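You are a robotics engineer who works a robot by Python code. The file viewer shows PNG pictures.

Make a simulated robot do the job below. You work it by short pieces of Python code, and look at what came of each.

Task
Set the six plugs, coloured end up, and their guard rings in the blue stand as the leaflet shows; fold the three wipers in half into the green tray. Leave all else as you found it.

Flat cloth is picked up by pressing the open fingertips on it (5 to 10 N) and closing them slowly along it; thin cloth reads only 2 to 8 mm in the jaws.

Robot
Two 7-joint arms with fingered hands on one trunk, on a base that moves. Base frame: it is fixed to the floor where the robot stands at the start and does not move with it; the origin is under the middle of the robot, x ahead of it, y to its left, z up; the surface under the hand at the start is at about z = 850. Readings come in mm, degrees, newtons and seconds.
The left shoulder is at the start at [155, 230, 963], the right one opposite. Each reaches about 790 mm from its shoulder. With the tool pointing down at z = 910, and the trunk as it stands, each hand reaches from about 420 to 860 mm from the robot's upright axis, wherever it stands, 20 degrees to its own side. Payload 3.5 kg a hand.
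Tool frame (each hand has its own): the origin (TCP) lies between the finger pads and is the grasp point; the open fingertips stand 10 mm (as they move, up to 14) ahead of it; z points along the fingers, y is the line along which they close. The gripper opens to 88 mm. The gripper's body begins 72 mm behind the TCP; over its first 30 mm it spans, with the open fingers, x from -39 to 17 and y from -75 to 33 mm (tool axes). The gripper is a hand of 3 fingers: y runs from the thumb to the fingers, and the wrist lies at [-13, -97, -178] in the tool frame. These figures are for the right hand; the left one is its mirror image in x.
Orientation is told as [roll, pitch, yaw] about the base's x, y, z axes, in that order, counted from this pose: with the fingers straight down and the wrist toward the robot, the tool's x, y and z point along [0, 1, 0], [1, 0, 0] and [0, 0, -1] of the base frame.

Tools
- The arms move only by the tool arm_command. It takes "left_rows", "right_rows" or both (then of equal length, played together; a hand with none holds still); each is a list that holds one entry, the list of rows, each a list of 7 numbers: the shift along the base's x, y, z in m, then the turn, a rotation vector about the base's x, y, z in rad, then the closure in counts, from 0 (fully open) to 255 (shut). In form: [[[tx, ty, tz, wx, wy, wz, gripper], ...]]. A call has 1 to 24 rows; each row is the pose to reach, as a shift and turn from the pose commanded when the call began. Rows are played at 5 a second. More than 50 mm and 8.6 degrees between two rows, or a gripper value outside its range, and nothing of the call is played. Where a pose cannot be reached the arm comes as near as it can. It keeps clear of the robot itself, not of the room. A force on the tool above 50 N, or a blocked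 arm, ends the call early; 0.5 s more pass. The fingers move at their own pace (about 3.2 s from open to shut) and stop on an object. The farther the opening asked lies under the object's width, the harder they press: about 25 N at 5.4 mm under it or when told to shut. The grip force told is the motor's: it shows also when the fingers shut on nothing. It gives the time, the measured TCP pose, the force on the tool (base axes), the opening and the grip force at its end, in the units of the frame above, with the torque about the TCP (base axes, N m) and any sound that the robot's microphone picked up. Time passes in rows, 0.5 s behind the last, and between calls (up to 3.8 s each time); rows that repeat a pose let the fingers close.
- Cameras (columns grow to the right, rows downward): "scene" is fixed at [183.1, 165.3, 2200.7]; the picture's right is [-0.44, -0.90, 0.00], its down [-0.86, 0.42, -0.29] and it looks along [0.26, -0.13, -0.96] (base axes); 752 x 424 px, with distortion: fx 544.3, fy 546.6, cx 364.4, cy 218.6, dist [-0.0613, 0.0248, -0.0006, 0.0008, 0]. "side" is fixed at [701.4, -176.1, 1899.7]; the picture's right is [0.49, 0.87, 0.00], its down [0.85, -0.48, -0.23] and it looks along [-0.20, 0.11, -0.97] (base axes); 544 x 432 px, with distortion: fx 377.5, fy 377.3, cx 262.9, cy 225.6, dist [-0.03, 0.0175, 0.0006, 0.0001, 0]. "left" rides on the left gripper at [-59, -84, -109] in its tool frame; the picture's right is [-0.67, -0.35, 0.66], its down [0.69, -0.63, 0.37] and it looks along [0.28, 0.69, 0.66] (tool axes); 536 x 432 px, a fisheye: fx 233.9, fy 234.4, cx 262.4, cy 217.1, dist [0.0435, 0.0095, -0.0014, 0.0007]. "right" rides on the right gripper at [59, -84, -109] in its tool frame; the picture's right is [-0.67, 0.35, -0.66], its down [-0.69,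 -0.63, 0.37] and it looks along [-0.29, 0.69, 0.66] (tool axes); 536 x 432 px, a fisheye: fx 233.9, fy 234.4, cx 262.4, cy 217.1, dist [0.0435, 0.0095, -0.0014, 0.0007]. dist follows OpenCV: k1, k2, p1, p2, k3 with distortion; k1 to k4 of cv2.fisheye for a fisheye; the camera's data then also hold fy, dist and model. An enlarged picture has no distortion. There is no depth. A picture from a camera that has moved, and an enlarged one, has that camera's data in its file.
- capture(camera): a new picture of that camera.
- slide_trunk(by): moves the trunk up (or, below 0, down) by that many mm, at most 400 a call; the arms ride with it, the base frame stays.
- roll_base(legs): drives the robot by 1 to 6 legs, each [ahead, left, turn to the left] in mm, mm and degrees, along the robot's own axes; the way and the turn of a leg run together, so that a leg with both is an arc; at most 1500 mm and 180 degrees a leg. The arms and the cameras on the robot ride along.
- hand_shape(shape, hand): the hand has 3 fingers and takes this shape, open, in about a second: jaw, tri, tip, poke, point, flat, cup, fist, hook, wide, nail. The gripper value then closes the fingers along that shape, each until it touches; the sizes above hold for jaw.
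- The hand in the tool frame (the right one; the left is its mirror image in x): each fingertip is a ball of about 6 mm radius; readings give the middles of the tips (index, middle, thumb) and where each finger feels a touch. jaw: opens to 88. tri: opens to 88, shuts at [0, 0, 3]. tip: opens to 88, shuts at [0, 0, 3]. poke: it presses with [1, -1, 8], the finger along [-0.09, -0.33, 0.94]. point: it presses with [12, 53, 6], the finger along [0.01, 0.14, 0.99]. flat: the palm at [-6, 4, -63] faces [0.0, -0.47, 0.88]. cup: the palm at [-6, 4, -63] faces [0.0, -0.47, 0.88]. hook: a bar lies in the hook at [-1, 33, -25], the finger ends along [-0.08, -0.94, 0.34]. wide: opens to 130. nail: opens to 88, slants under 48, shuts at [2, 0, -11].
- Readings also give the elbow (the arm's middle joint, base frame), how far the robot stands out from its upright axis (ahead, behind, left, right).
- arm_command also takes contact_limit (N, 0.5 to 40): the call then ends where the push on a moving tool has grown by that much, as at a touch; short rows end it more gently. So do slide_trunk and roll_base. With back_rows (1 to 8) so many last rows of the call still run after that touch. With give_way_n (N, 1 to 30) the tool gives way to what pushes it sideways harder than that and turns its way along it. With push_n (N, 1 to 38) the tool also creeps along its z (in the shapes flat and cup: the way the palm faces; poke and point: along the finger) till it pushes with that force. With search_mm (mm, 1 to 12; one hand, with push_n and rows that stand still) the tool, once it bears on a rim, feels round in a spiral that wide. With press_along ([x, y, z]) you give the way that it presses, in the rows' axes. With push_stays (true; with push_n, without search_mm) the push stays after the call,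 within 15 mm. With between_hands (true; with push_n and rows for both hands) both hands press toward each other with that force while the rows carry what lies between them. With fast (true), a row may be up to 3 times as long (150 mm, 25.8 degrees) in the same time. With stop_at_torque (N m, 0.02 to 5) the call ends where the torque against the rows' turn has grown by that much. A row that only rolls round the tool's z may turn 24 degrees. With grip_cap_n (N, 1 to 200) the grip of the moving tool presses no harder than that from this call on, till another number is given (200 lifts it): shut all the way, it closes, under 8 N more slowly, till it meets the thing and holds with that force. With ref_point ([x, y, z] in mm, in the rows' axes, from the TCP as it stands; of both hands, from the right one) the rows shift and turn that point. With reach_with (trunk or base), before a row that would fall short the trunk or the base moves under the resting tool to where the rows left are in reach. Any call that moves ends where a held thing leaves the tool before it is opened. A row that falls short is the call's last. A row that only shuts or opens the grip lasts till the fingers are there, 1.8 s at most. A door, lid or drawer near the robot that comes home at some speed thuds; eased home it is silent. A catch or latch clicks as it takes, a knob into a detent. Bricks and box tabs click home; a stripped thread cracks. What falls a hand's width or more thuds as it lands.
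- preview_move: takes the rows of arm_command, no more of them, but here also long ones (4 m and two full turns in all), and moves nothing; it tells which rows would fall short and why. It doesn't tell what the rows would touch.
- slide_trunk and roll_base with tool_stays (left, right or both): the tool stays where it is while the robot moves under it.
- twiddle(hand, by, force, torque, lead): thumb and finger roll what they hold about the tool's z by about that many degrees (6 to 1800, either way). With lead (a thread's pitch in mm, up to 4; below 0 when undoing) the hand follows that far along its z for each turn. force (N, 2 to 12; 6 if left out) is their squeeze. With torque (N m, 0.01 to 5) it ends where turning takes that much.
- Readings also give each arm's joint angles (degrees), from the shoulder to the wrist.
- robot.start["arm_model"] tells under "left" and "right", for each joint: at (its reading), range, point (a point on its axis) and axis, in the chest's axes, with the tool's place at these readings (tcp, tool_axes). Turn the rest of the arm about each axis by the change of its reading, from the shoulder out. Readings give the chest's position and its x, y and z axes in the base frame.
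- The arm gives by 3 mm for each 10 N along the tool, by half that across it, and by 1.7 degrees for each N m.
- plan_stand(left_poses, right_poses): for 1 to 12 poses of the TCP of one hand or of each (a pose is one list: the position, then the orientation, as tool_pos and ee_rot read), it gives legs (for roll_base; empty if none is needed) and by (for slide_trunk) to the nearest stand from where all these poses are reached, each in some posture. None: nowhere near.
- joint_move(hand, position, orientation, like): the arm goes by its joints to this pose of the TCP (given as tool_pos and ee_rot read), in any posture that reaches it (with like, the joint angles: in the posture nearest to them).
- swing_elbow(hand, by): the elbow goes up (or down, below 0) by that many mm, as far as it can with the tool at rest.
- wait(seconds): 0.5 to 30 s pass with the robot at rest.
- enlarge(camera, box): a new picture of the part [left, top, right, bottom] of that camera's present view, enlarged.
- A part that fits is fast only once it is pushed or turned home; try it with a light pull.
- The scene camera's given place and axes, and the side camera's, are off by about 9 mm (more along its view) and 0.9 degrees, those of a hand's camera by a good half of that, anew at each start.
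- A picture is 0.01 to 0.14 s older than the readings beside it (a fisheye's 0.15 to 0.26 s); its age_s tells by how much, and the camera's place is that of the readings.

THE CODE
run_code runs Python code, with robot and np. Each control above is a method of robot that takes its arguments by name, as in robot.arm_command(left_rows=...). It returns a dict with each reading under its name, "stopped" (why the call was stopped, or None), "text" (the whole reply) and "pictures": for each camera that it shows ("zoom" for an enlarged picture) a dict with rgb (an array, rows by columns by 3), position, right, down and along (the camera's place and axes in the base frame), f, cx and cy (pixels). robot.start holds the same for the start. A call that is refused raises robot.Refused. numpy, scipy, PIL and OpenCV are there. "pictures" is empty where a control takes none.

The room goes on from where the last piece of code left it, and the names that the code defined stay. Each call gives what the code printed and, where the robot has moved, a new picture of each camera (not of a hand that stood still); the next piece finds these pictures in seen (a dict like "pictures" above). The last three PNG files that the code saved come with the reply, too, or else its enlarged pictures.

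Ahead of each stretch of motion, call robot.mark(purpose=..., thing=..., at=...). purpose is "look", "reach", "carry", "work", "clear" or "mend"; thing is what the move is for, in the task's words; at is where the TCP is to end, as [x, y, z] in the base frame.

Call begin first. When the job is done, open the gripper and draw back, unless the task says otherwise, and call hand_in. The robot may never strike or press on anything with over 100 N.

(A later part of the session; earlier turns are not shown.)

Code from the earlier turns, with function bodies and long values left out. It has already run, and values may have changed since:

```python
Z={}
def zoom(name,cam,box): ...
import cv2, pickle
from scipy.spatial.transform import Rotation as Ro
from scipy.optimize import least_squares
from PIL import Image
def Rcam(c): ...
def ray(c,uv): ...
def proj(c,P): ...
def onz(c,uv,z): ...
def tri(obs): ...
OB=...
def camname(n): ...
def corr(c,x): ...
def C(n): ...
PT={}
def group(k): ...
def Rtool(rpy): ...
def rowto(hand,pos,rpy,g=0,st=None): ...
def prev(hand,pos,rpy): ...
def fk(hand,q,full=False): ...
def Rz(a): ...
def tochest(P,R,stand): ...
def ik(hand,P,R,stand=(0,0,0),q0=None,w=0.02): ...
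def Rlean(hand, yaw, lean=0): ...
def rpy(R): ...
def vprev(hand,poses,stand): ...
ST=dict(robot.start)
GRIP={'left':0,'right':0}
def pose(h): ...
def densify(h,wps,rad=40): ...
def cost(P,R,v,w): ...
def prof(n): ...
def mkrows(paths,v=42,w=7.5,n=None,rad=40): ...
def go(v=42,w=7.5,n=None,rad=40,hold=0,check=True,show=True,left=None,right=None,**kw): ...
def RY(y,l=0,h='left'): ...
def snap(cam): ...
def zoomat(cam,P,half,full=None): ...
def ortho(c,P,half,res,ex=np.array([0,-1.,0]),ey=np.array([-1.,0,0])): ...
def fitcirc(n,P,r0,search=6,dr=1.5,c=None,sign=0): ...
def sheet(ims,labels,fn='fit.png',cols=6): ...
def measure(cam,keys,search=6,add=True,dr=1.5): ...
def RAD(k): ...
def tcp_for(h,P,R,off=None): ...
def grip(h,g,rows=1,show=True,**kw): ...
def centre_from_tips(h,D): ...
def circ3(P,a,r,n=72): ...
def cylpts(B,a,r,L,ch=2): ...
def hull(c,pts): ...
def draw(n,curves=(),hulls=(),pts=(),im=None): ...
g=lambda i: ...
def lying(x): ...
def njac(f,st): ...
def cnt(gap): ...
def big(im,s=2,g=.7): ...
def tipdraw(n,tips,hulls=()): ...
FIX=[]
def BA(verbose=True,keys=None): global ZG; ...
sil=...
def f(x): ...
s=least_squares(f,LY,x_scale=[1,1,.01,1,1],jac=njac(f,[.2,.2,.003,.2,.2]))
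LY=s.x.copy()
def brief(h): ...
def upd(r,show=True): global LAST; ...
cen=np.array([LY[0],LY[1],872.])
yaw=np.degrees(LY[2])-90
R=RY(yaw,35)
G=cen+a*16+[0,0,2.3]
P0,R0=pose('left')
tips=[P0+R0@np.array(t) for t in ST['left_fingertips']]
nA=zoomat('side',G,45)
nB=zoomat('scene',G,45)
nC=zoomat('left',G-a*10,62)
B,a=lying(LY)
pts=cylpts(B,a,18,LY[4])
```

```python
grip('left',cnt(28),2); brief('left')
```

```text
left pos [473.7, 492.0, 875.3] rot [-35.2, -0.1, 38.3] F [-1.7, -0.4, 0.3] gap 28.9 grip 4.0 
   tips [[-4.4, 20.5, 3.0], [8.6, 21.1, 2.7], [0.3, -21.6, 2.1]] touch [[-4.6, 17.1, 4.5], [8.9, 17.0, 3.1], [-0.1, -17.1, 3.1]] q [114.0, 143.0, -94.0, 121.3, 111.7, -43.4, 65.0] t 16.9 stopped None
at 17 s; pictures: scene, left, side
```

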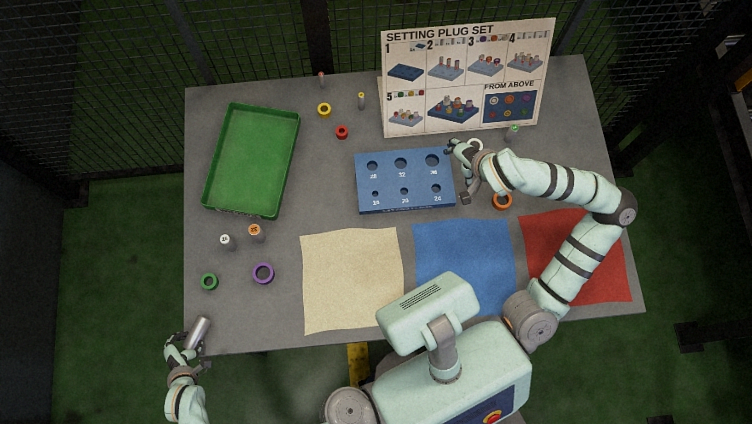

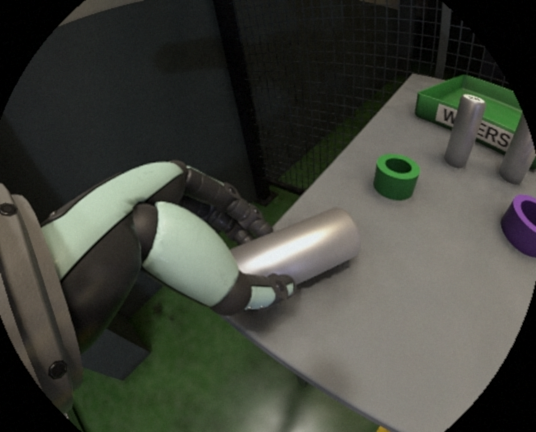

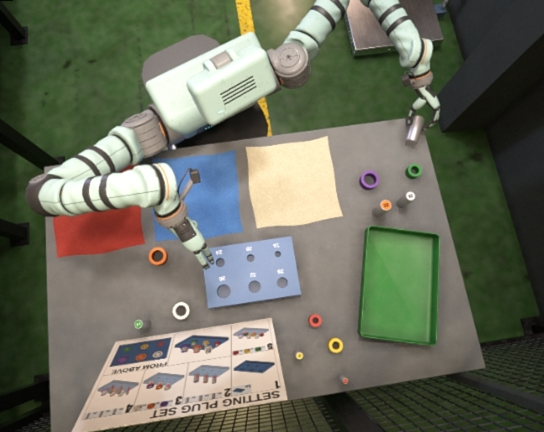

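```python
g1,g2=int(cnt(35)),int(cnt(23))
r=upd(robot.arm_command(left_rows=[[[0,0,0,0,0,0,g1],[0,0,-.0025,0,0,0,g1],[0,0,-.0025,0,0,0,g1],[0,0,-.0025,0,0,0,g2],[0,0,-.0025,0,0,0,g2]]])); GRIP['left']=g2
brief('left'); nC=zoomat('left',G-a*10,62)
```

```text
left pos [474.3, 491.4, 873.1] rot [-35.3, -0.1, 38.3] F [-1.4, 0.1, 2.2] gap 25.3 grip 11.8 
   tips [[-4.4, 20.5, 3.0], [8.6, 21.1, 2.7], [-0.2, -21.4, 2.8]] touch [[-4.4, 16.4, 4.0], [8.8, 17.0, 3.2], [-0.5, -18.2, 2.9]] q [113.9, 142.9, -94.3, 121.4, 111.2, -42.8, 65.0] t 19.6 stopped None
at 20 s; pictures: scene, left, side, 219_zoom.png
```

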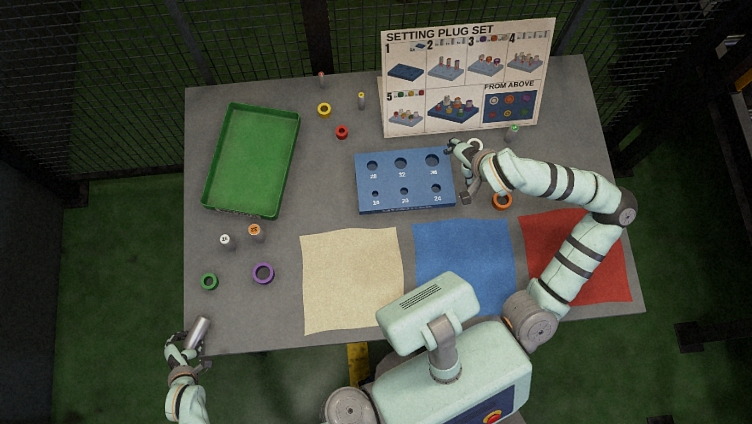

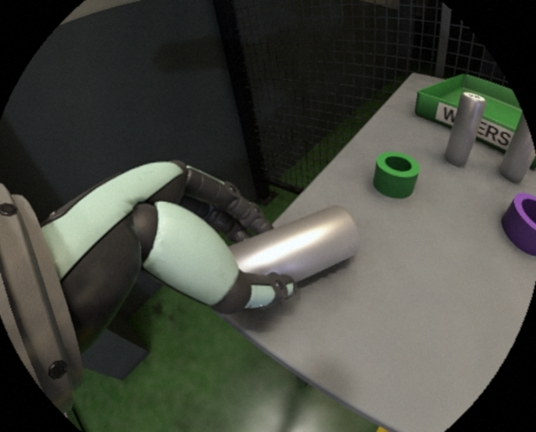

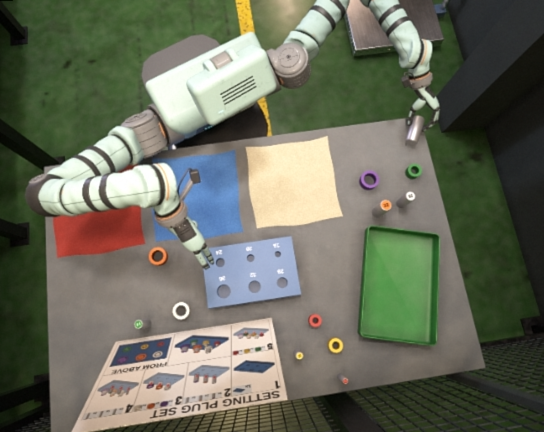

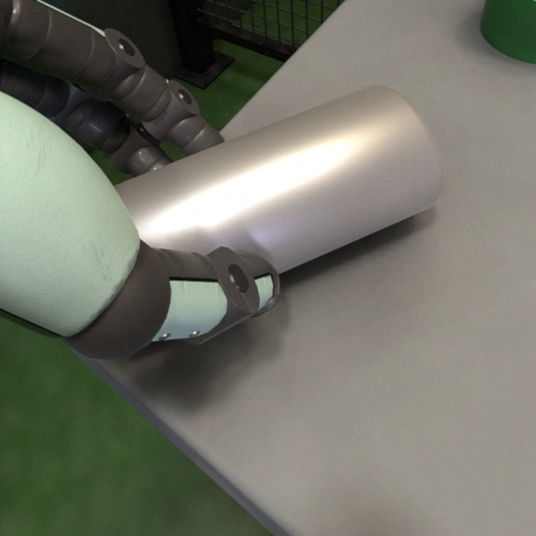

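```python
grip('left',cnt(19),1); brief('left')
P0,R0=pose('left'); 
robot.mark(purpose='mend',thing='purple plug 36',at=list(P0+[-5,-35,14]))
go(left=[(P0+[0,0,10],R0),(P0+[-5,-35,14],R0)],n=7,hold=1); brief('left')
nC=zoomat('left',pose('left')[0]-a*10,62)
```

```text
left pos [474.1, 491.6, 873.0] rot [-35.3, -0.1, 38.3] F [-1.1, 0.3, 2.6] gap 25.3 grip 24.7 
   tips [[-6.3, 19.7, 2.8], [8.6, 21.1, 2.7], [0.6, -20.7, 2.1]] touch [[-4.8, 17.8, 3.9], [8.8, 18.1, 2.9], [-0.1, -17.4, 2.4]] q [113.9, 142.9, -94.3, 121.4, 111.1, -42.8, 65.1] t 20.3 stopped None
left pos [468.6, 457.3, 887.9] rot [-35.2, -0.2, 38.3] F [-1.8, 1.7, 5.3] gap 18.2 grip 2.7 
   tips [[-5.2, 12.4, 3.1], [8.8, 18.2, 4.0], [-0.9, -13.0, 2.7]] touch [None, [12.5, 15.7, 6.5], [3.1, -13.0, 8.3]] q [111.7, 144.4, -88.2, 128.1, 108.0, -45.2, 74.8] t 22.3 stopped None
at 22 s; pictures: scene, left, side, 225_zoom.png
```

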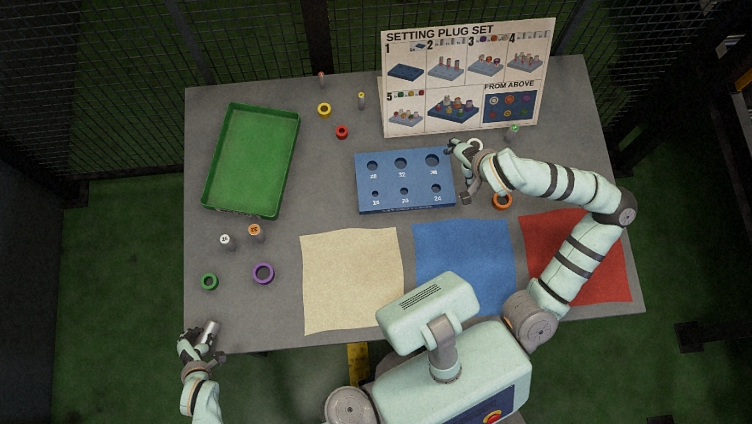

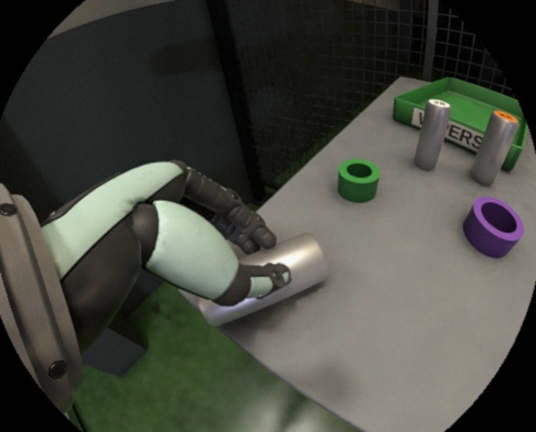

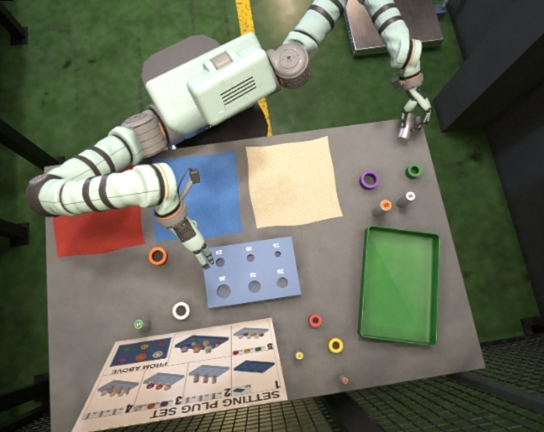

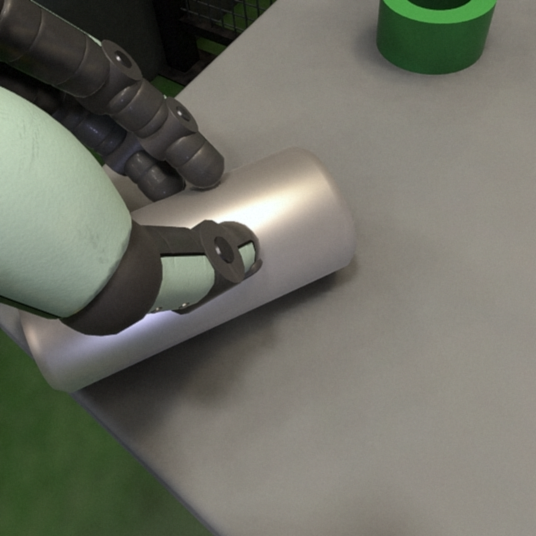

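```python
print(LAST['text'])
P0,R0=pose('left'); tips=[P0+R0@np.array(t) for t in ST['left_fingertips']]; print(tips)
g=np.array([463,465,872.])
nA=zoomat('side',g,58); nB=zoomat('scene',g,58); nC=zoomat('left',g,68)
x=LY.copy(); x[:2]+=-24*np.array([np.cos(np.radians(yaw)),np.sin(np.radians(yaw))])
B,a=lying(x); pts=cylpts(B,a,18,LY[4])
for n,fn in zip((nA,nB,nC),'abc'): Image.fromarray(big(tipdraw(n,tips,[pts]))).save(fn+'.png')
```

```text
time: 22.3
left_tool_pos: [468.6, 457.3, 887.9]
left_ee_rot: [-35.2, -0.2, 38.3]
left_force: [-1.8, 1.7, 5.3]
left_torque: [0.03, 0.07, -0.12]
left_finger_gap: 18.2
left_finger_force: 2.7
left_shape: jaw
left_fingertips: [[-5.2, 12.4, 3.1], [8.8, 18.2, 4.0], [-0.9, -13.0, 2.7]]
left_touch: [-, [12.5, 15.7, 6.5], [3.1, -13.0, 8.3]]
left_joint angles: [111.7, 144.4, -88.2, 128.1, 108.0, -45.2, 74.8]
left_elbow: [31.9, 495.0, 1031.0]
right_tool_pos: [512.7, -230.6, 1062.9]
right_ee_rot: [0.0, 0.1, 0.0]
right_force: [-0.1, -1.6, 0.1]
right_torque: [0.05, -0.05, 0.08]
right_finger_gap: 87.7
right_finger_force: 0.1
right_shape: jaw
right_fingertips: [[4.8, 49.5, 1.4], [-9.5, 50.0, 3.2], [0.3, -50.5, 1.2]]
right_joint angles: [159.0, 89.2, -88.8, 111.0, -115.2, 111.0, -161.2]
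right_elbow: [269.0, -461.0, 1121.0]
left joints allow a turn about the tool's z of: [80.0, -80.0]
trunk travel left (down, up): [-53.0, 402.0]
robot x, y, heading: [1.3, 1.3, 0.2]
stands out: [580.0, 250.0, 560.0, 530.0]
chest position: [97.2, 0.3, 950.2]
chest axes: [[0.9105, -0.0002, -0.4135], [0.0001, 1.0, -0.0004], [0.4135, 0.0003, 0.9105]]
[array([482.07, 460.25, 888.41]), array([479.88, 472.43, 879.62]), array([459.82, 447.45, 886.17])]
at 22 s; pictures: a.png, b.png, c.png
```

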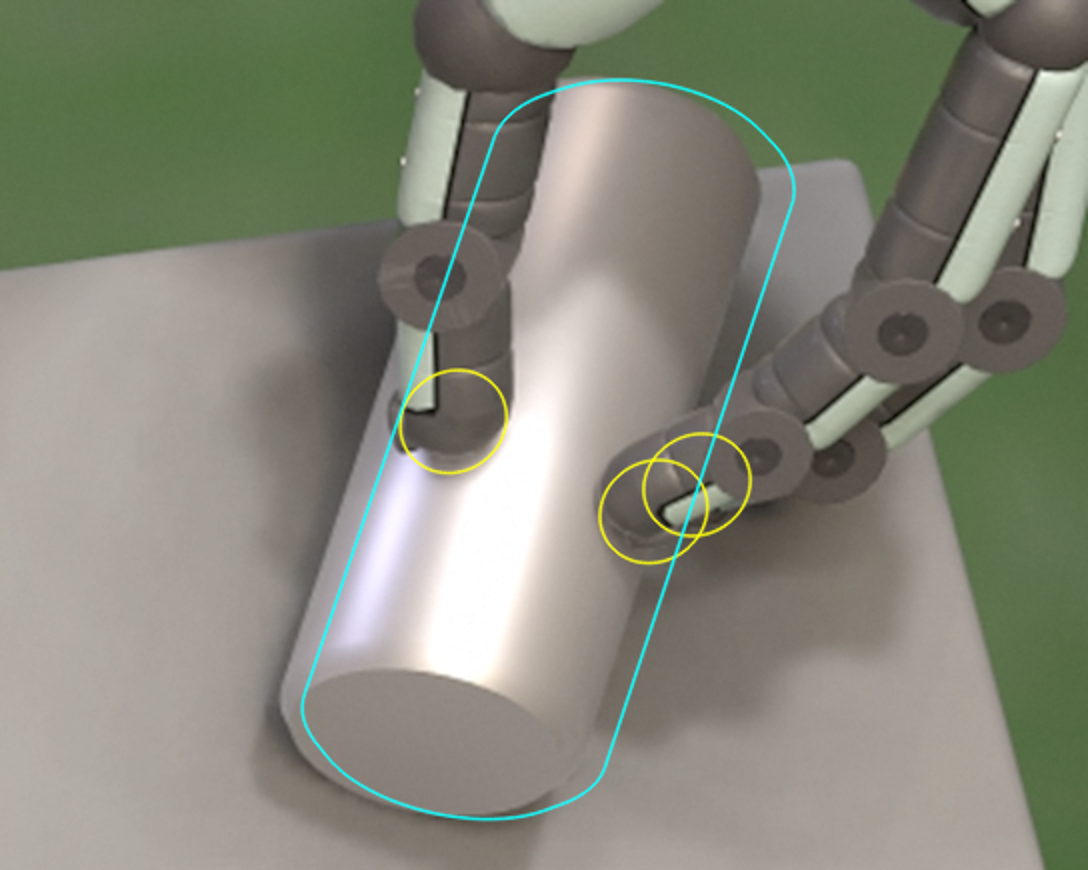

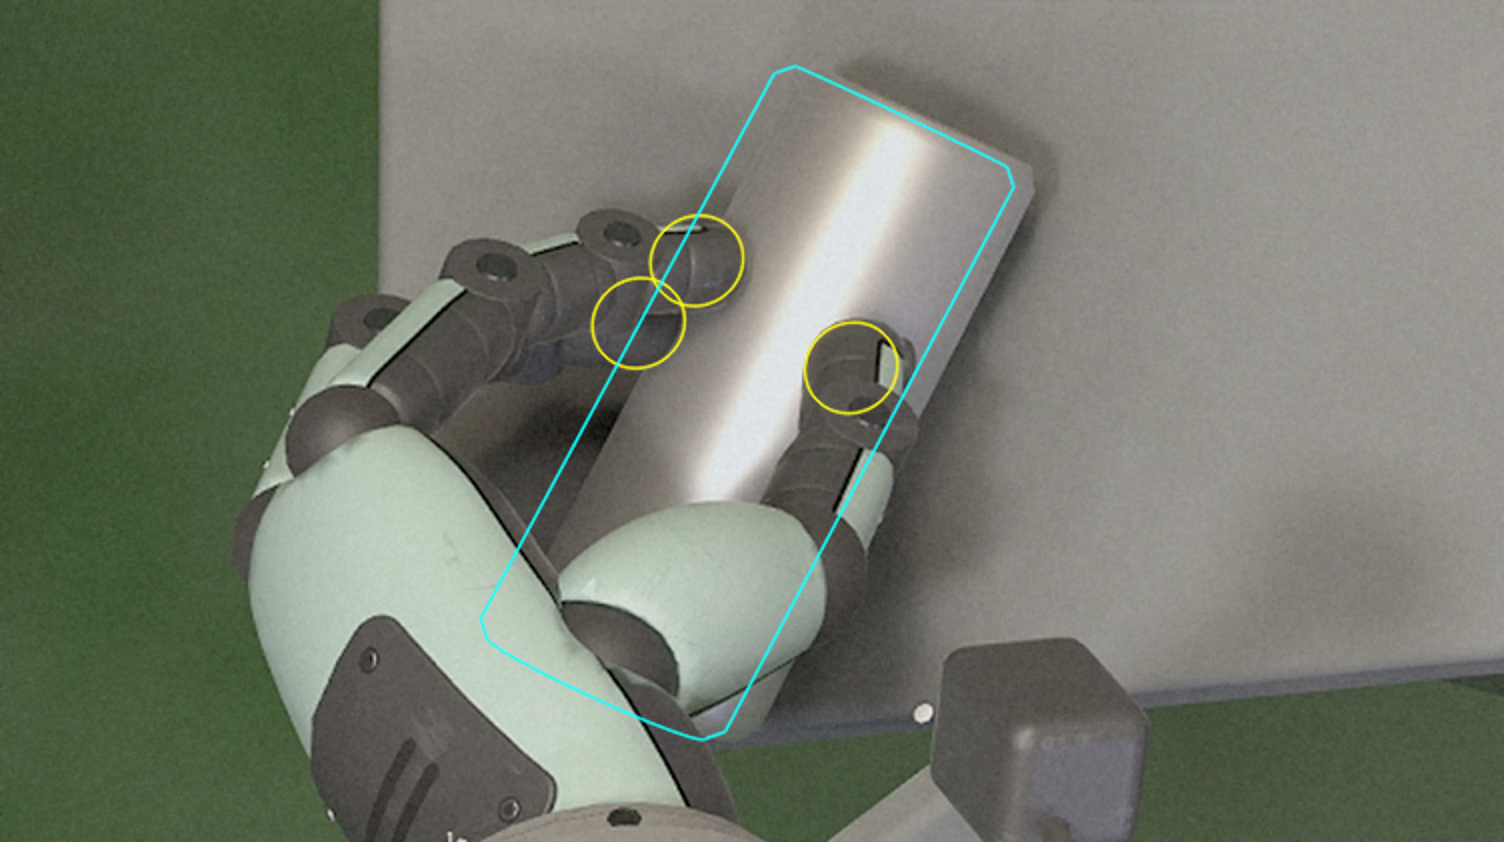

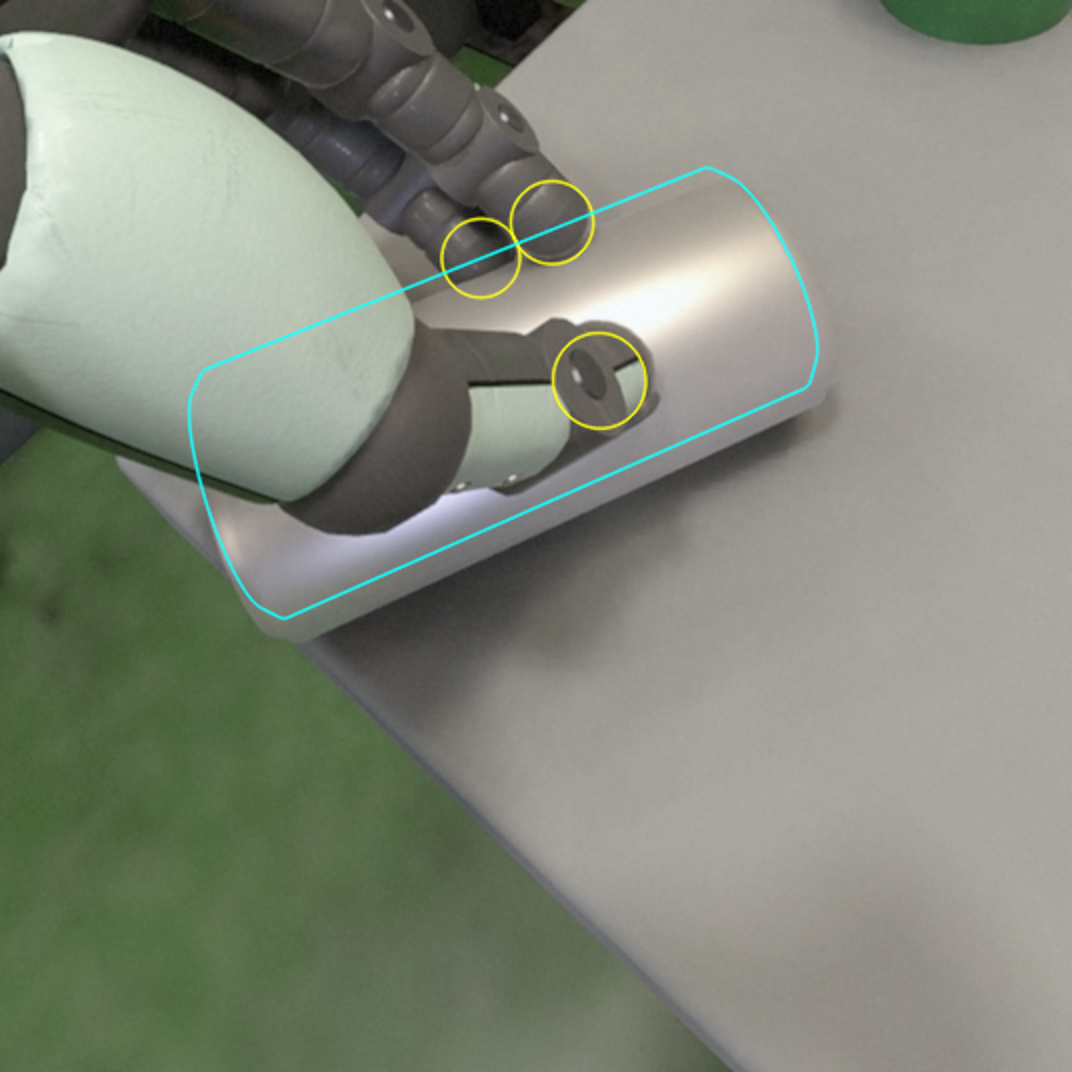

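```python
sil={nC:[(420,298),(600,226),(712,181),(770,210),(815,290),(832,365),(822,402),(600,504),(305,641),(270,632),(235,580)],
     nA:[(590,76),(680,95),(740,145),(762,195),(700,395),(597,725),(570,785),(470,816),(350,790),(283,715),(283,685),(380,385)],
     nB:[(740,190),(560,530),(815,65),(1028,165),(1035,190),(930,392),(765,725)]}
def fitlying(sil,x0,sc=2):
    def f(x):
        B,a=lying(x); pts=cylpts(B,a,18,x[4]); r=[]
        for n,ps in sil.items():
            c=C(n); H=hull(c,pts); mm=np.linalg.norm(pts[0]-c['position'])/c['f']
            r+=[cv2.pointPolygonTest(H,(p[0]/sc-.25,p[1]/sc-.25),True)*mm for p in ps]
        return np.array(r+[(x[4]-84)])
    s=least_squares(f,x0,x_scale=[1,1,.01,1,1],jac=njac(f,[.2,.2,.003,.2,.2]))
    print(s.x,np.degrees(s.x[2]),np.abs(s.fun).max()); return s.x
LY=fitlying(sil,x)
B,a=lying(LY); cen=np.array([LY[0],LY[1],868.]); yaw=np.degrees(LY[2])-90
R=RY(yaw,35); G=cen+a*3
robot.mark(purpose='mend',thing='purple plug 36',at=list(G+[0,0,-2]))
grip('left',cnt(52),1); brief('left')
go(left=[(G+[0,0,10],R,cnt(52)),(G+[0,0,5],R,cnt(52))],v=10); brief('left')
go(left=[(G+[0,0,-9],R,cnt(52))],n=10,contact_limit=5); brief('left')
P0,R0=pose('left'); print([P0+R0@np.array(t) for t in ST['left_fingertips']])
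```

```text
[463.12 461.98   2.26 870.97  84.2 ] 129.39484295957084 0.783830348546369
left pos [468.1, 457.3, 889.3] rot [-35.2, -0.1, 38.3] F [-2.5, -0.9, 2.3] gap 52.2 grip 0.0 
   tips [[-5.6, 33.3, 3.7], [9.1, 32.2, 2.6], [-0.2, -33.3, 1.7]] touch None q [111.7, 144.5, -87.8, 128.0, 108.7, -45.6, 74.7] t 24.6 stopped None
left pos [462.2, 464.0, 870.4] rot [-35.2, 0.0, 39.5] F [-0.6, 1.5, 0.3] gap 52.4 grip 0.1 
   tips [[-5.6, 33.3, 3.7], [9.1, 32.2, 2.6], [-0.2, -33.3, 1.7]] touch None q [110.7, 145.7, -91.3, 129.0, 104.7, -41.6, 74.6] t 25.5 stopped None
left pos [461.8, 464.3, 865.5] rot [-35.1, -0.1, 39.5] F [-2.6, 0.3, 2.7] gap 52.4 grip 0.1 
   tips [[-5.6, 33.3, 3.7], [9.1, 32.2, 2.6], [-0.2, -33.3, 1.7]] touch [None, [12.5, 31.5, 10.2], None] q [110.2, 145.7, -92.2, 129.2, 103.4, -40.2, 74.5] t 27.5 stopped stopped in row 7 (left hand): the force on the tool changed by as much as was asked; the commanded pose now lies on the row's line, as far along as the tool got
    ["stopped in row 7 (left hand): the force on the tool changed by as much as was asked; the commanded pose now lies on the row's line, as far along as the tool got"]
[array([491.76, 480.3 , 865.75]), array([482.87, 489.38, 858.2 ]), array([436.83, 442.24, 864.17])]
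at 27 s; pictures: scene, left, side
```

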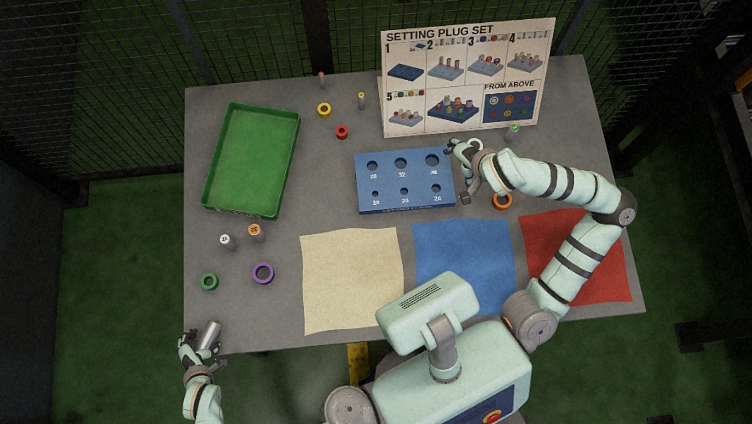

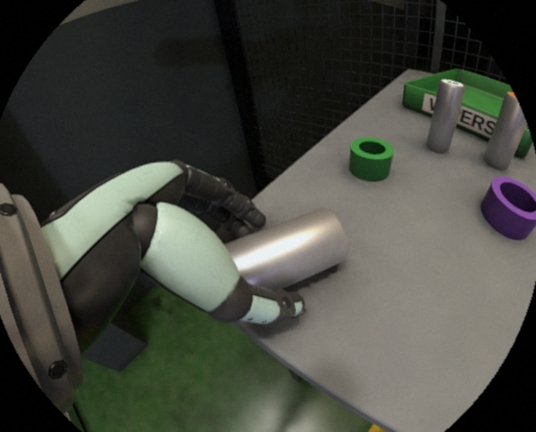

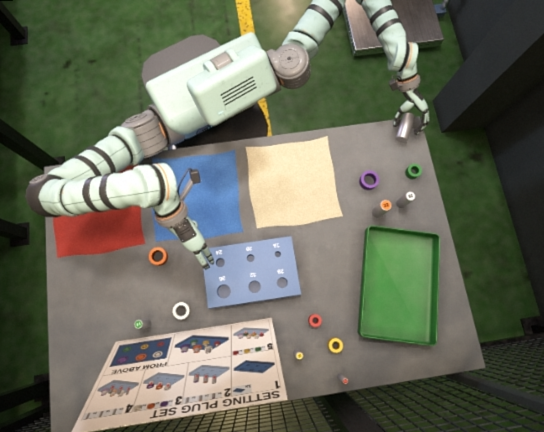

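```python
g1,g2=int(cnt(52)),int(cnt(22))
r=upd(robot.arm_command(left_rows=[[[0,0,.002,0,0,0,g1],[0,0,.002,0,0,0,g2],[0,0,.002,0,0,0,g2]]])); GRIP['left']=g2
brief('left')
P0,R0=pose('left')
go(left=[(P0+[0,0,8],R0)],n=5,hold=3); brief('left'); print(LAST['left_mean force'],LAST['left_torque'])
nC=zoomat('left',pose('left')[0],62)
```

```text
left pos [462.0, 464.8, 866.8] rot [-35.1, 0.1, 39.5] F [-2.2, -0.9, 2.1] gap 27.5 grip 16.2 
   tips [[-5.2, 22.0, 3.1], [9.9, 20.7, 2.2], [-1.0, -21.1, 2.2]] touch [[-4.7, 19.3, 2.2], [9.2, 16.8, 1.6], [-0.3, -17.3, 2.3]] q [110.2, 145.7, -91.8, 129.1, 104.3, -40.7, 74.1] t 29.8 stopped None
left pos [462.1, 464.6, 874.9] rot [-35.1, 0.1, 39.5] F [-1.5, 0.8, -5.3] gap 27.4 grip 18.3 
   tips [[-4.0, 21.2, 3.3], [10.6, 20.0, 2.3], [-1.0, -21.3, 1.7]] touch [[-5.2, 17.9, 2.9], [9.1, 16.3, 1.7], [-0.4, -17.4, 2.6]] q [110.0, 145.9, -89.9, 128.8, 106.2, -42.2, 74.1] t 32.6 stopped None
[-1.41, 1.09, -5.88] [-0.42, 0.08, -0.36]
at 33 s; pictures: scene, left, side, 243_zoom.png
```

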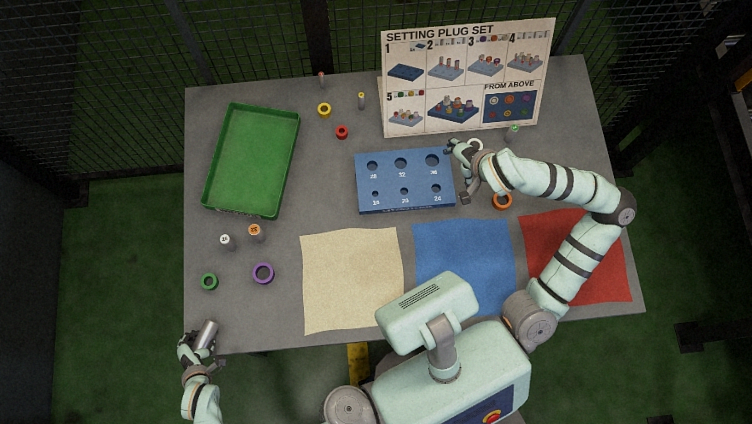

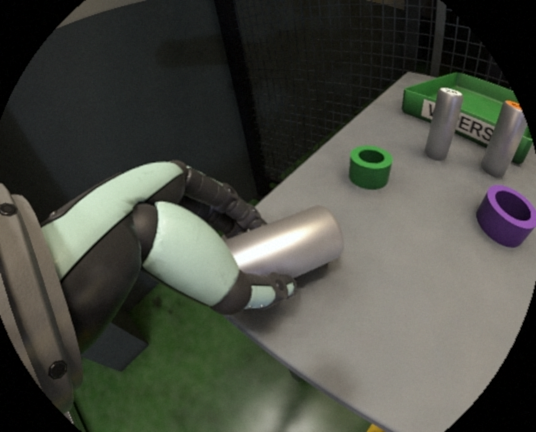

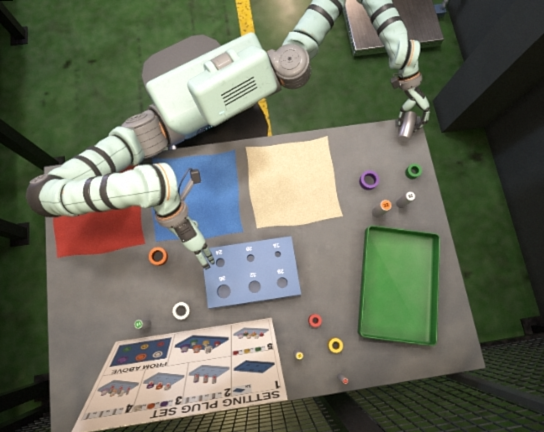

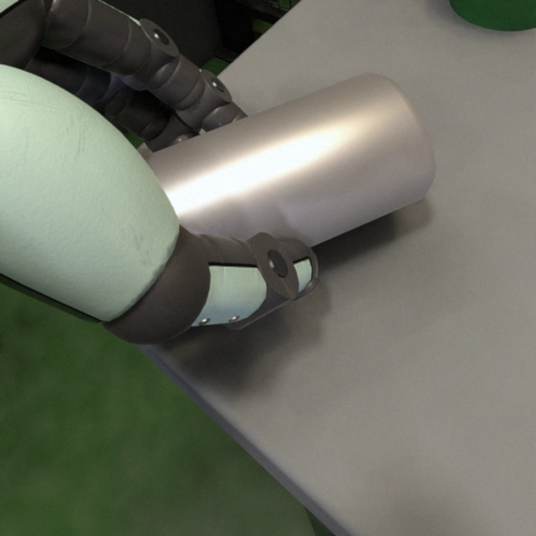

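```python
zoom('l_h1','left',[190,170,370,350])
P0,R0=pose('left'); tg=np.array([480,375,877.])
robot.mark(purpose='mend',thing='purple plug 36',at=list(tg))
go(left=[(tg,RY(30,35))],v=14,w=3,hold=1); brief('left')
zoom('l_h2','left',[190,170,370,350])
A,Bm=Z['l_h1']['rgb'],Z['l_h2']['rgb']
Image.fromarray(np.hstack([A,Bm,np.dstack([A[...,1],Bm[...,1],Bm[...,1]])])).save('a.png')
```

```text
left pos [479.4, 374.5, 877.2] rot [-35.0, 0.1, 29.9] F [-0.5, 0.5, -5.4] gap 27.0 grip 17.8 
   tips [[-5.3, 21.1, 2.8], [10.6, 20.0, 2.3], [0.8, -20.7, 3.0]] touch [[-5.4, 17.6, 3.5], [9.3, 16.8, 2.0], [0.3, -18.0, 2.1]] q [108.3, 138.6, -83.4, 137.1, 100.5, -42.7, 85.1] t 35.1 stopped None
at 35 s; pictures: scene, left, side, a.png
```

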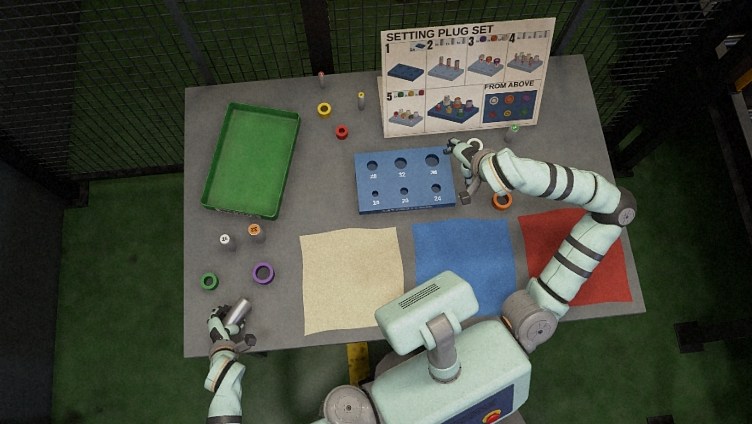

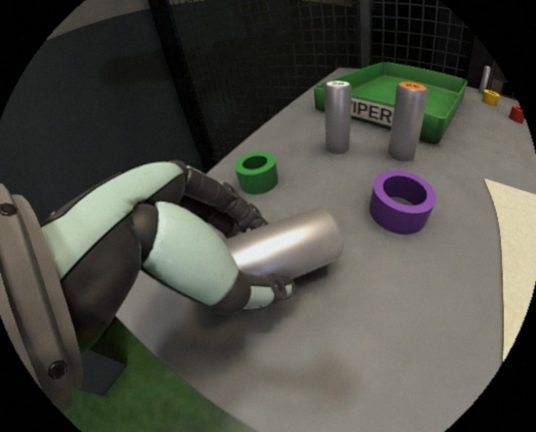

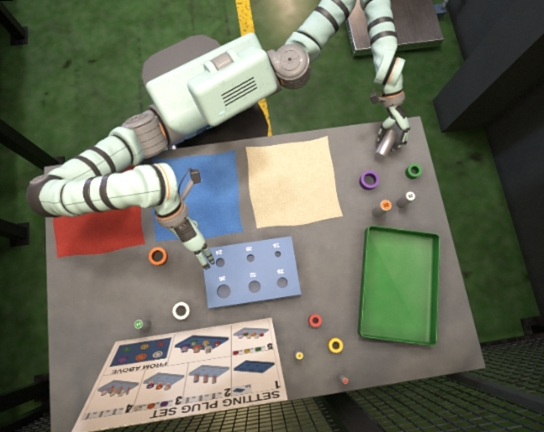

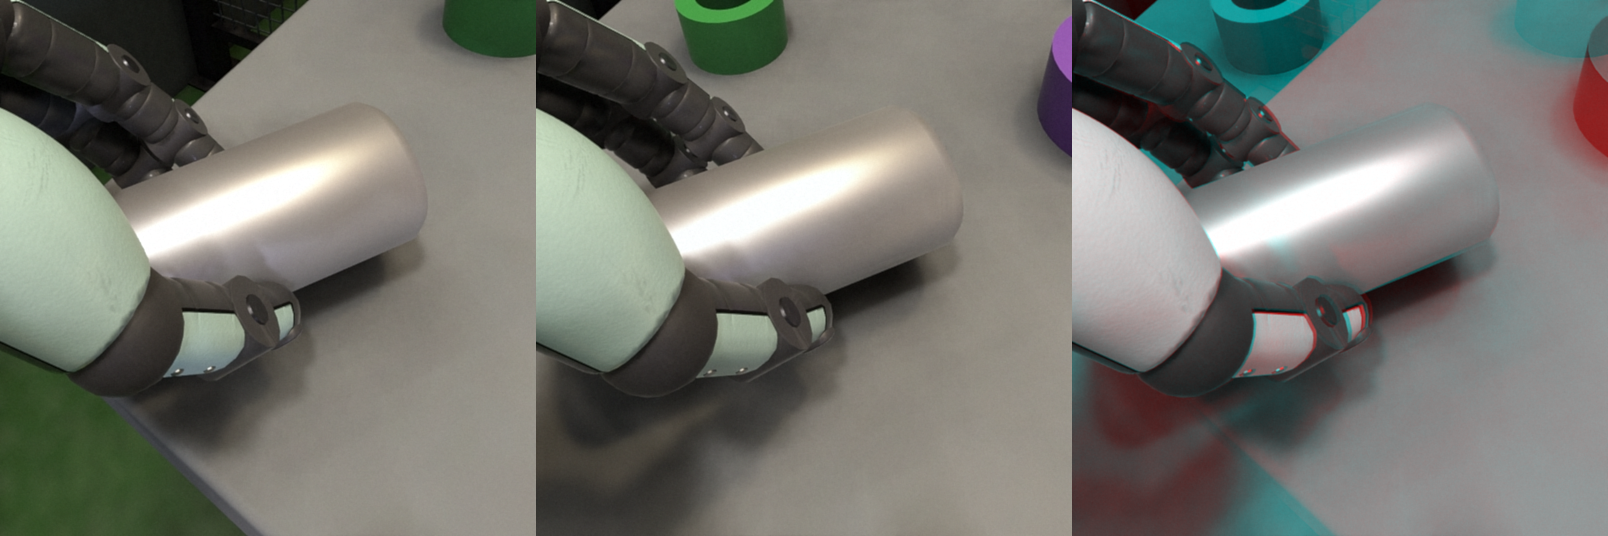

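```python
P0,R0=pose('left')
def wp(th,y=30): return ([P0[0]+4*th/90,P0[1]-12*th/90,850+7+45*np.sin(np.radians(th))+19*np.cos(np.radians(th))],RY(y,35-th))
wps=[wp(t) for t in (15,30,45,60,75,90)]
robot.mark(purpose='mend',thing='purple plug 36',at=list(wps[-1][0]))
go(left=wps,w=6,rad=5); brief('left')
zoom('l_h3','left',[190,170,370,350])
A,Bm=Z['l_h2']['rgb'],Z['l_h3']['rgb']
Image.fromarray(np.hstack([A,Bm,np.dstack([A[...,1],Bm[...,1],Bm[...,1]])])).save('a.png')
```

```text
left pos [483.9, 362.4, 902.1] rot [55.2, -0.1, 29.7] F [-1.9, 2.4, -1.7] gap 18.9 grip 0.1 
   tips [[-5.4, 17.7, 3.0], [9.3, 16.6, 2.2], [0.7, -14.9, 1.4]] touch None q [152.2, 77.3, -122.5, 126.5, 147.6, -162.7, 146.1] t 39.2 stopped stopped in row 17 (left hand): the held thing left the tool; the commanded pose is now the measured one
    ['stopped in row 17 (left hand): the held thing left the tool; the commanded pose is now the measured one']
at 39 s; pictures: scene, left, side, a.png
```

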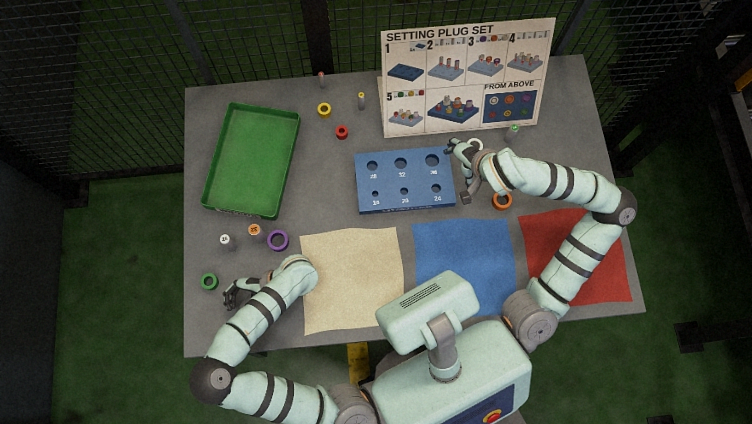

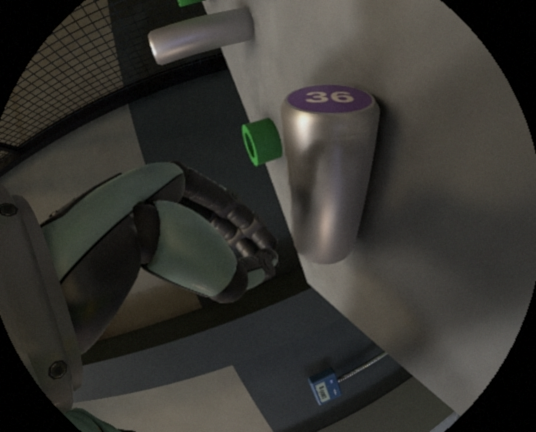

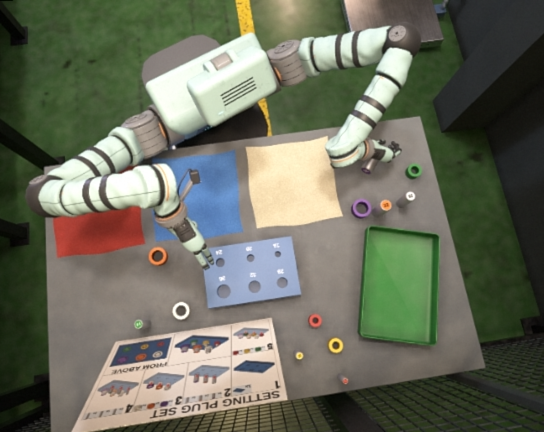

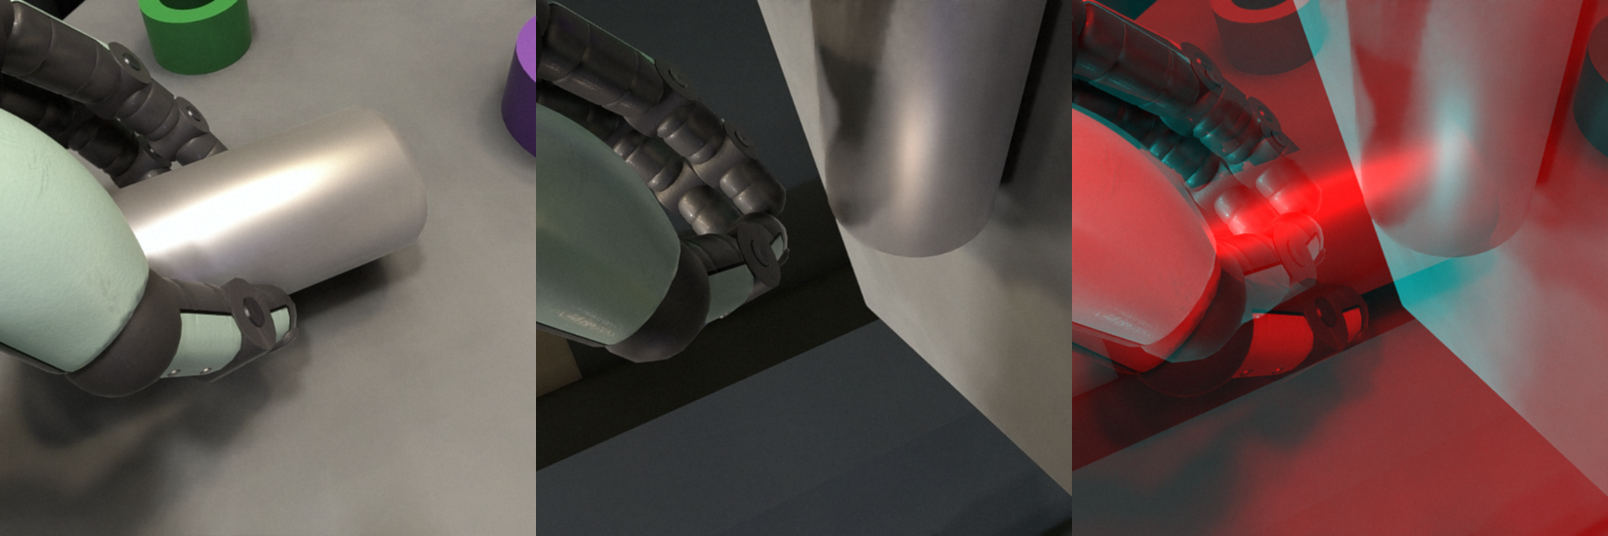

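```python
print(LAST['text'])
zoom('l_f1','left',[250,60,410,290])
zoom('sd_f1','side',[320,120,430,230])
zoom('sc_f1','scene',[200,215,330,320])
```

```text
time: 39.2
left_tool_pos: [483.9, 362.4, 902.1]
left_ee_rot: [55.2, -0.1, 29.7]
left_force: [-1.9, 2.4, -1.7]
left_torque: [0.27, -0.49, 0.0]
left_finger_gap: 18.9
left_finger_force: 0.1
left_shape: jaw
left_fingertips: [[-5.4, 17.7, 3.0], [9.3, 16.6, 2.2], [0.7, -14.9, 1.4]]
left_joint angles: [152.2, 77.3, -122.5, 126.5, 147.6, -162.7, 146.1]
left_elbow: [325.0, 424.0, 1119.0]
right_tool_pos: [513.3, -231.0, 1062.2]
right_ee_rot: [0.0, 0.1, 0.0]
right_force: [-1.0, -1.8, 0.7]
right_torque: [-0.03, -0.05, 0.08]
right_finger_gap: 87.7
right_finger_force: 0.1
right_shape: jaw
right_fingertips: [[4.8, 49.5, 1.4], [-9.5, 50.0, 3.2], [0.3, -50.5, 1.2]]
right_joint angles: [159.0, 89.3, -88.7, 111.2, -115.1, 111.1, -161.1]
right_elbow: [268.0, -461.0, 1122.0]
left joints allow a turn about the tool's z of: [90.0, -30.0]
trunk travel left (down, up): [-53.0, 402.0]
robot x, y, heading: [1.3, 1.3, 0.2]
stands out: [580.0, 250.0, 500.0, 530.0]
chest position: [98.5, -0.0, 950.5]
chest axes: [[0.9101, -0.0001, -0.4143], [0.0001, 1.0, 0.0], [0.4143, 0.0, 0.9101]]
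stopped in row 17 (left hand): the held thing left the tool; the commanded pose is now the measured one
at 39 s; pictures: 254_zoom.png, 255_zoom.png, 256_zoom.png
```

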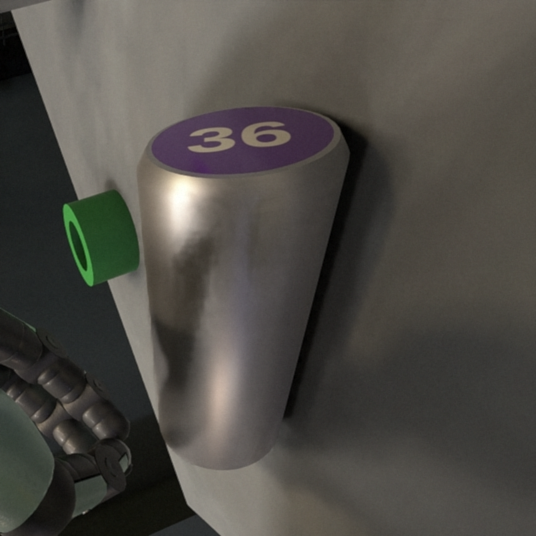

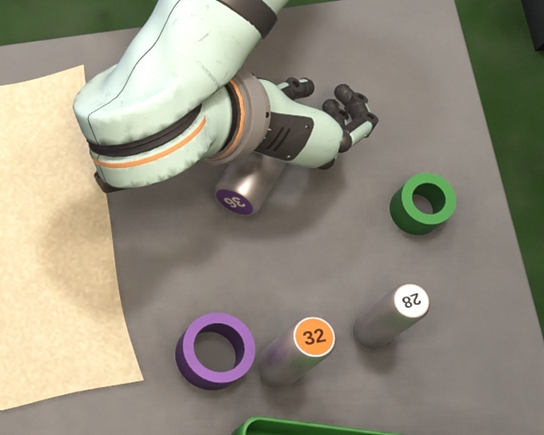

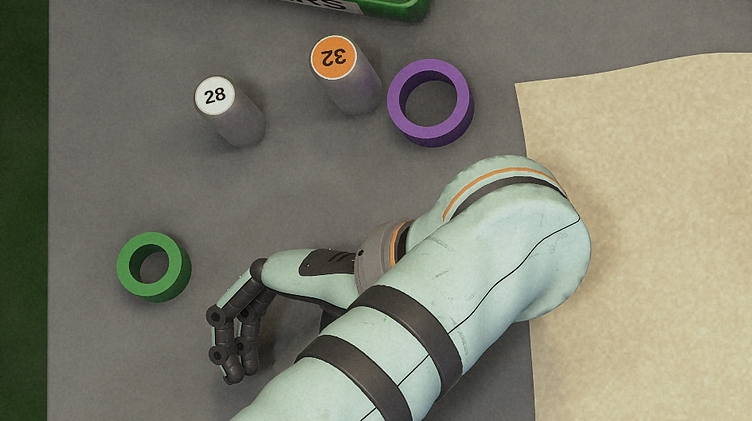

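```python
sil={'l_f1':[(138,175),(146,149),(180,121),(230,108),(285,105),(330,120),(350,160),(320,280),(283,425),(262,459),(225,470),(190,463),(160,435),(148,300)],
     'sd_f1':[(216,194),(221,207),(238,215),(255,211),(284,166),(236,165)]}
LY=fitlying(sil,np.array([500,325,np.radians(-55),870,84.]),1)
for k,ns in (('r36',('sd_f1','sc_f1')),('p32',('sd_f1','sc_f1')),('p28',('sd_f1','sc_f1'))):
    if k=='r36':
        P=tri([(C('sd_f1'),(220,345)),(C('sc_f1'),(427,99))])[0]; print(P); OB['r36old']=OB.pop('r36'); PT['r36old']=PT['r36']; PT['r36']=P; OB['r36']=[]
    for n in ns:
        f=fitcirc(n,PT[k],RAD(k),3); print(k,n,f['P'],f['P']-PT[k],f['r'],f['rms'])
        if k=='r36': OB[k].append((n,tuple(f['uv']),.5))
B,a=lying(LY); cen=np.array([LY[0],LY[1],869.]); yaw=(np.degrees(LY[2])+90+180)%360-180; print(B,a,yaw)
q=np.array(ST['left_joint angles'])
G=cen+a*22; piv=np.array([B[0],B[1],851.])
for L in (-45,-35):
  qq=q
  for th in (0,30,60,90):
    Rr=Ro.from_rotvec(np.cross(a,[0,0,1])*np.radians(th)).as_matrix()
    qq,e=ik('left',piv+Rr@(G-piv),Rr@RY(yaw,L),q0=qq); print(L,th,(piv+Rr@(G-piv)).round(),qq.round(),round(e,1),rpy(Rr@RY(yaw,L)).round())
```

```text
[499.08 313.59  -1.09 868.74  84.12] -62.374301580645735 4.038235714518934
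[603.54 205.26 880.66]
r36 sd_f1 [604.46 203.75 880.66] [ 0.92 -1.52  0.  ] 25.98894652181983 0.06257601313671798
r36 sc_f1 [603.77 204.42 880.66] [ 0.23 -0.84  0.  ] 25.966959224930562 0.06738338747288519
p32 sd_f1 [635.94 243.19 935.69] [0.02 0.05 0.  ] 14.14522420840367 0.041462530438127775
p32 sc_f1 [636.01 243.19 935.69] [0.09 0.05 0.  ] 14.046784091737933 0.05772736873218897
p28 sd_f1 [647.81 317.15 932.49] [-0.06 -0.09  0.  ] 12.01426029789792 0.05912572568349446
p28 sc_f1 [647.82 317.31 932.49] [-0.06  0.08  0.  ] 12.059244129434786 0.04453570874563175
[479.58 350.86 868.74] [ 0.46 -0.89  0.  ] 27.62569841935425
-45 0 [509. 294. 869.] [ 140.   69. -109.  122.  141. -152.  147.] 0.0 [45.  0. 28.]
-45 30 [501. 310. 899.] [ 137.   93.  -93.  131.  122. -126.  128.] 0.0 [15. -0. 28.]
-45 60 [487. 336. 915.] [143. 120. -96. 136. 109. -91. 107.] 0.0 [-15.  -0.  28.]
-45 90 [471. 367. 915.] [ 147.  144. -106.  135.  109.  -60.   83.] 0.0 [-45.  -0.  28.]
-35 0 [509. 294. 869.] [ 138.   76. -103.  125.  133. -143.  142.] 0.0 [35.  0. 28.]
-35 30 [501. 310. 899.] [ 138.  100.  -92.  133.  116. -113.  123.] 0.0 [ 5. -0. 28.]
-35 60 [487. 336. 915.] [144. 126. -99. 137. 106. -80. 102.] 0.0 [-25.  -0.  28.]
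-35 90 [471. 367. 915.] [111. 144. -91. 134. 127. -25.  56.] 1.4 [-55.  -0.  28.]
at 39 s; pictures: none, as the robot has not moved
```

```python
R=RY(yaw,-42); P0,R0=pose('left')
robot.mark(purpose='mend',thing='purple plug 36',at=list(G))
go(left=[(P0+[4,-10,10],None,cnt(30)),(G+[0,0,42],R,cnt(54))],v=20,hold=1); brief('left')
nA=zoomat('side',cen,62); nC=zoomat('left',cen,60)
P0,R0=pose('left'); tips=[P0+R0@np.array(t) for t in ST['left_fingertips']]
B,a=lying(LY); pts=cylpts(B,a,18,LY[4])
for n,fn in zip((nA,nC),'ab'): Image.fromarray(big(tipdraw(n,tips,[pts]))).save(fn+'.png')
```

```text
left pos [509.1, 295.3, 910.2] rot [42.1, -0.3, 27.8] F [-1.0, 1.7, 0.3] gap 54.9 grip 0.2 
   tips [[-5.1, 33.4, 3.1], [9.3, 33.0, 3.1], [0.4, -32.2, 3.0]] touch None q [152.9, 71.2, -115.2, 121.7, 140.2, -144.7, 137.6] t 41.5 stopped None
at 42 s; pictures: scene, left, side, a.png, b.png
```

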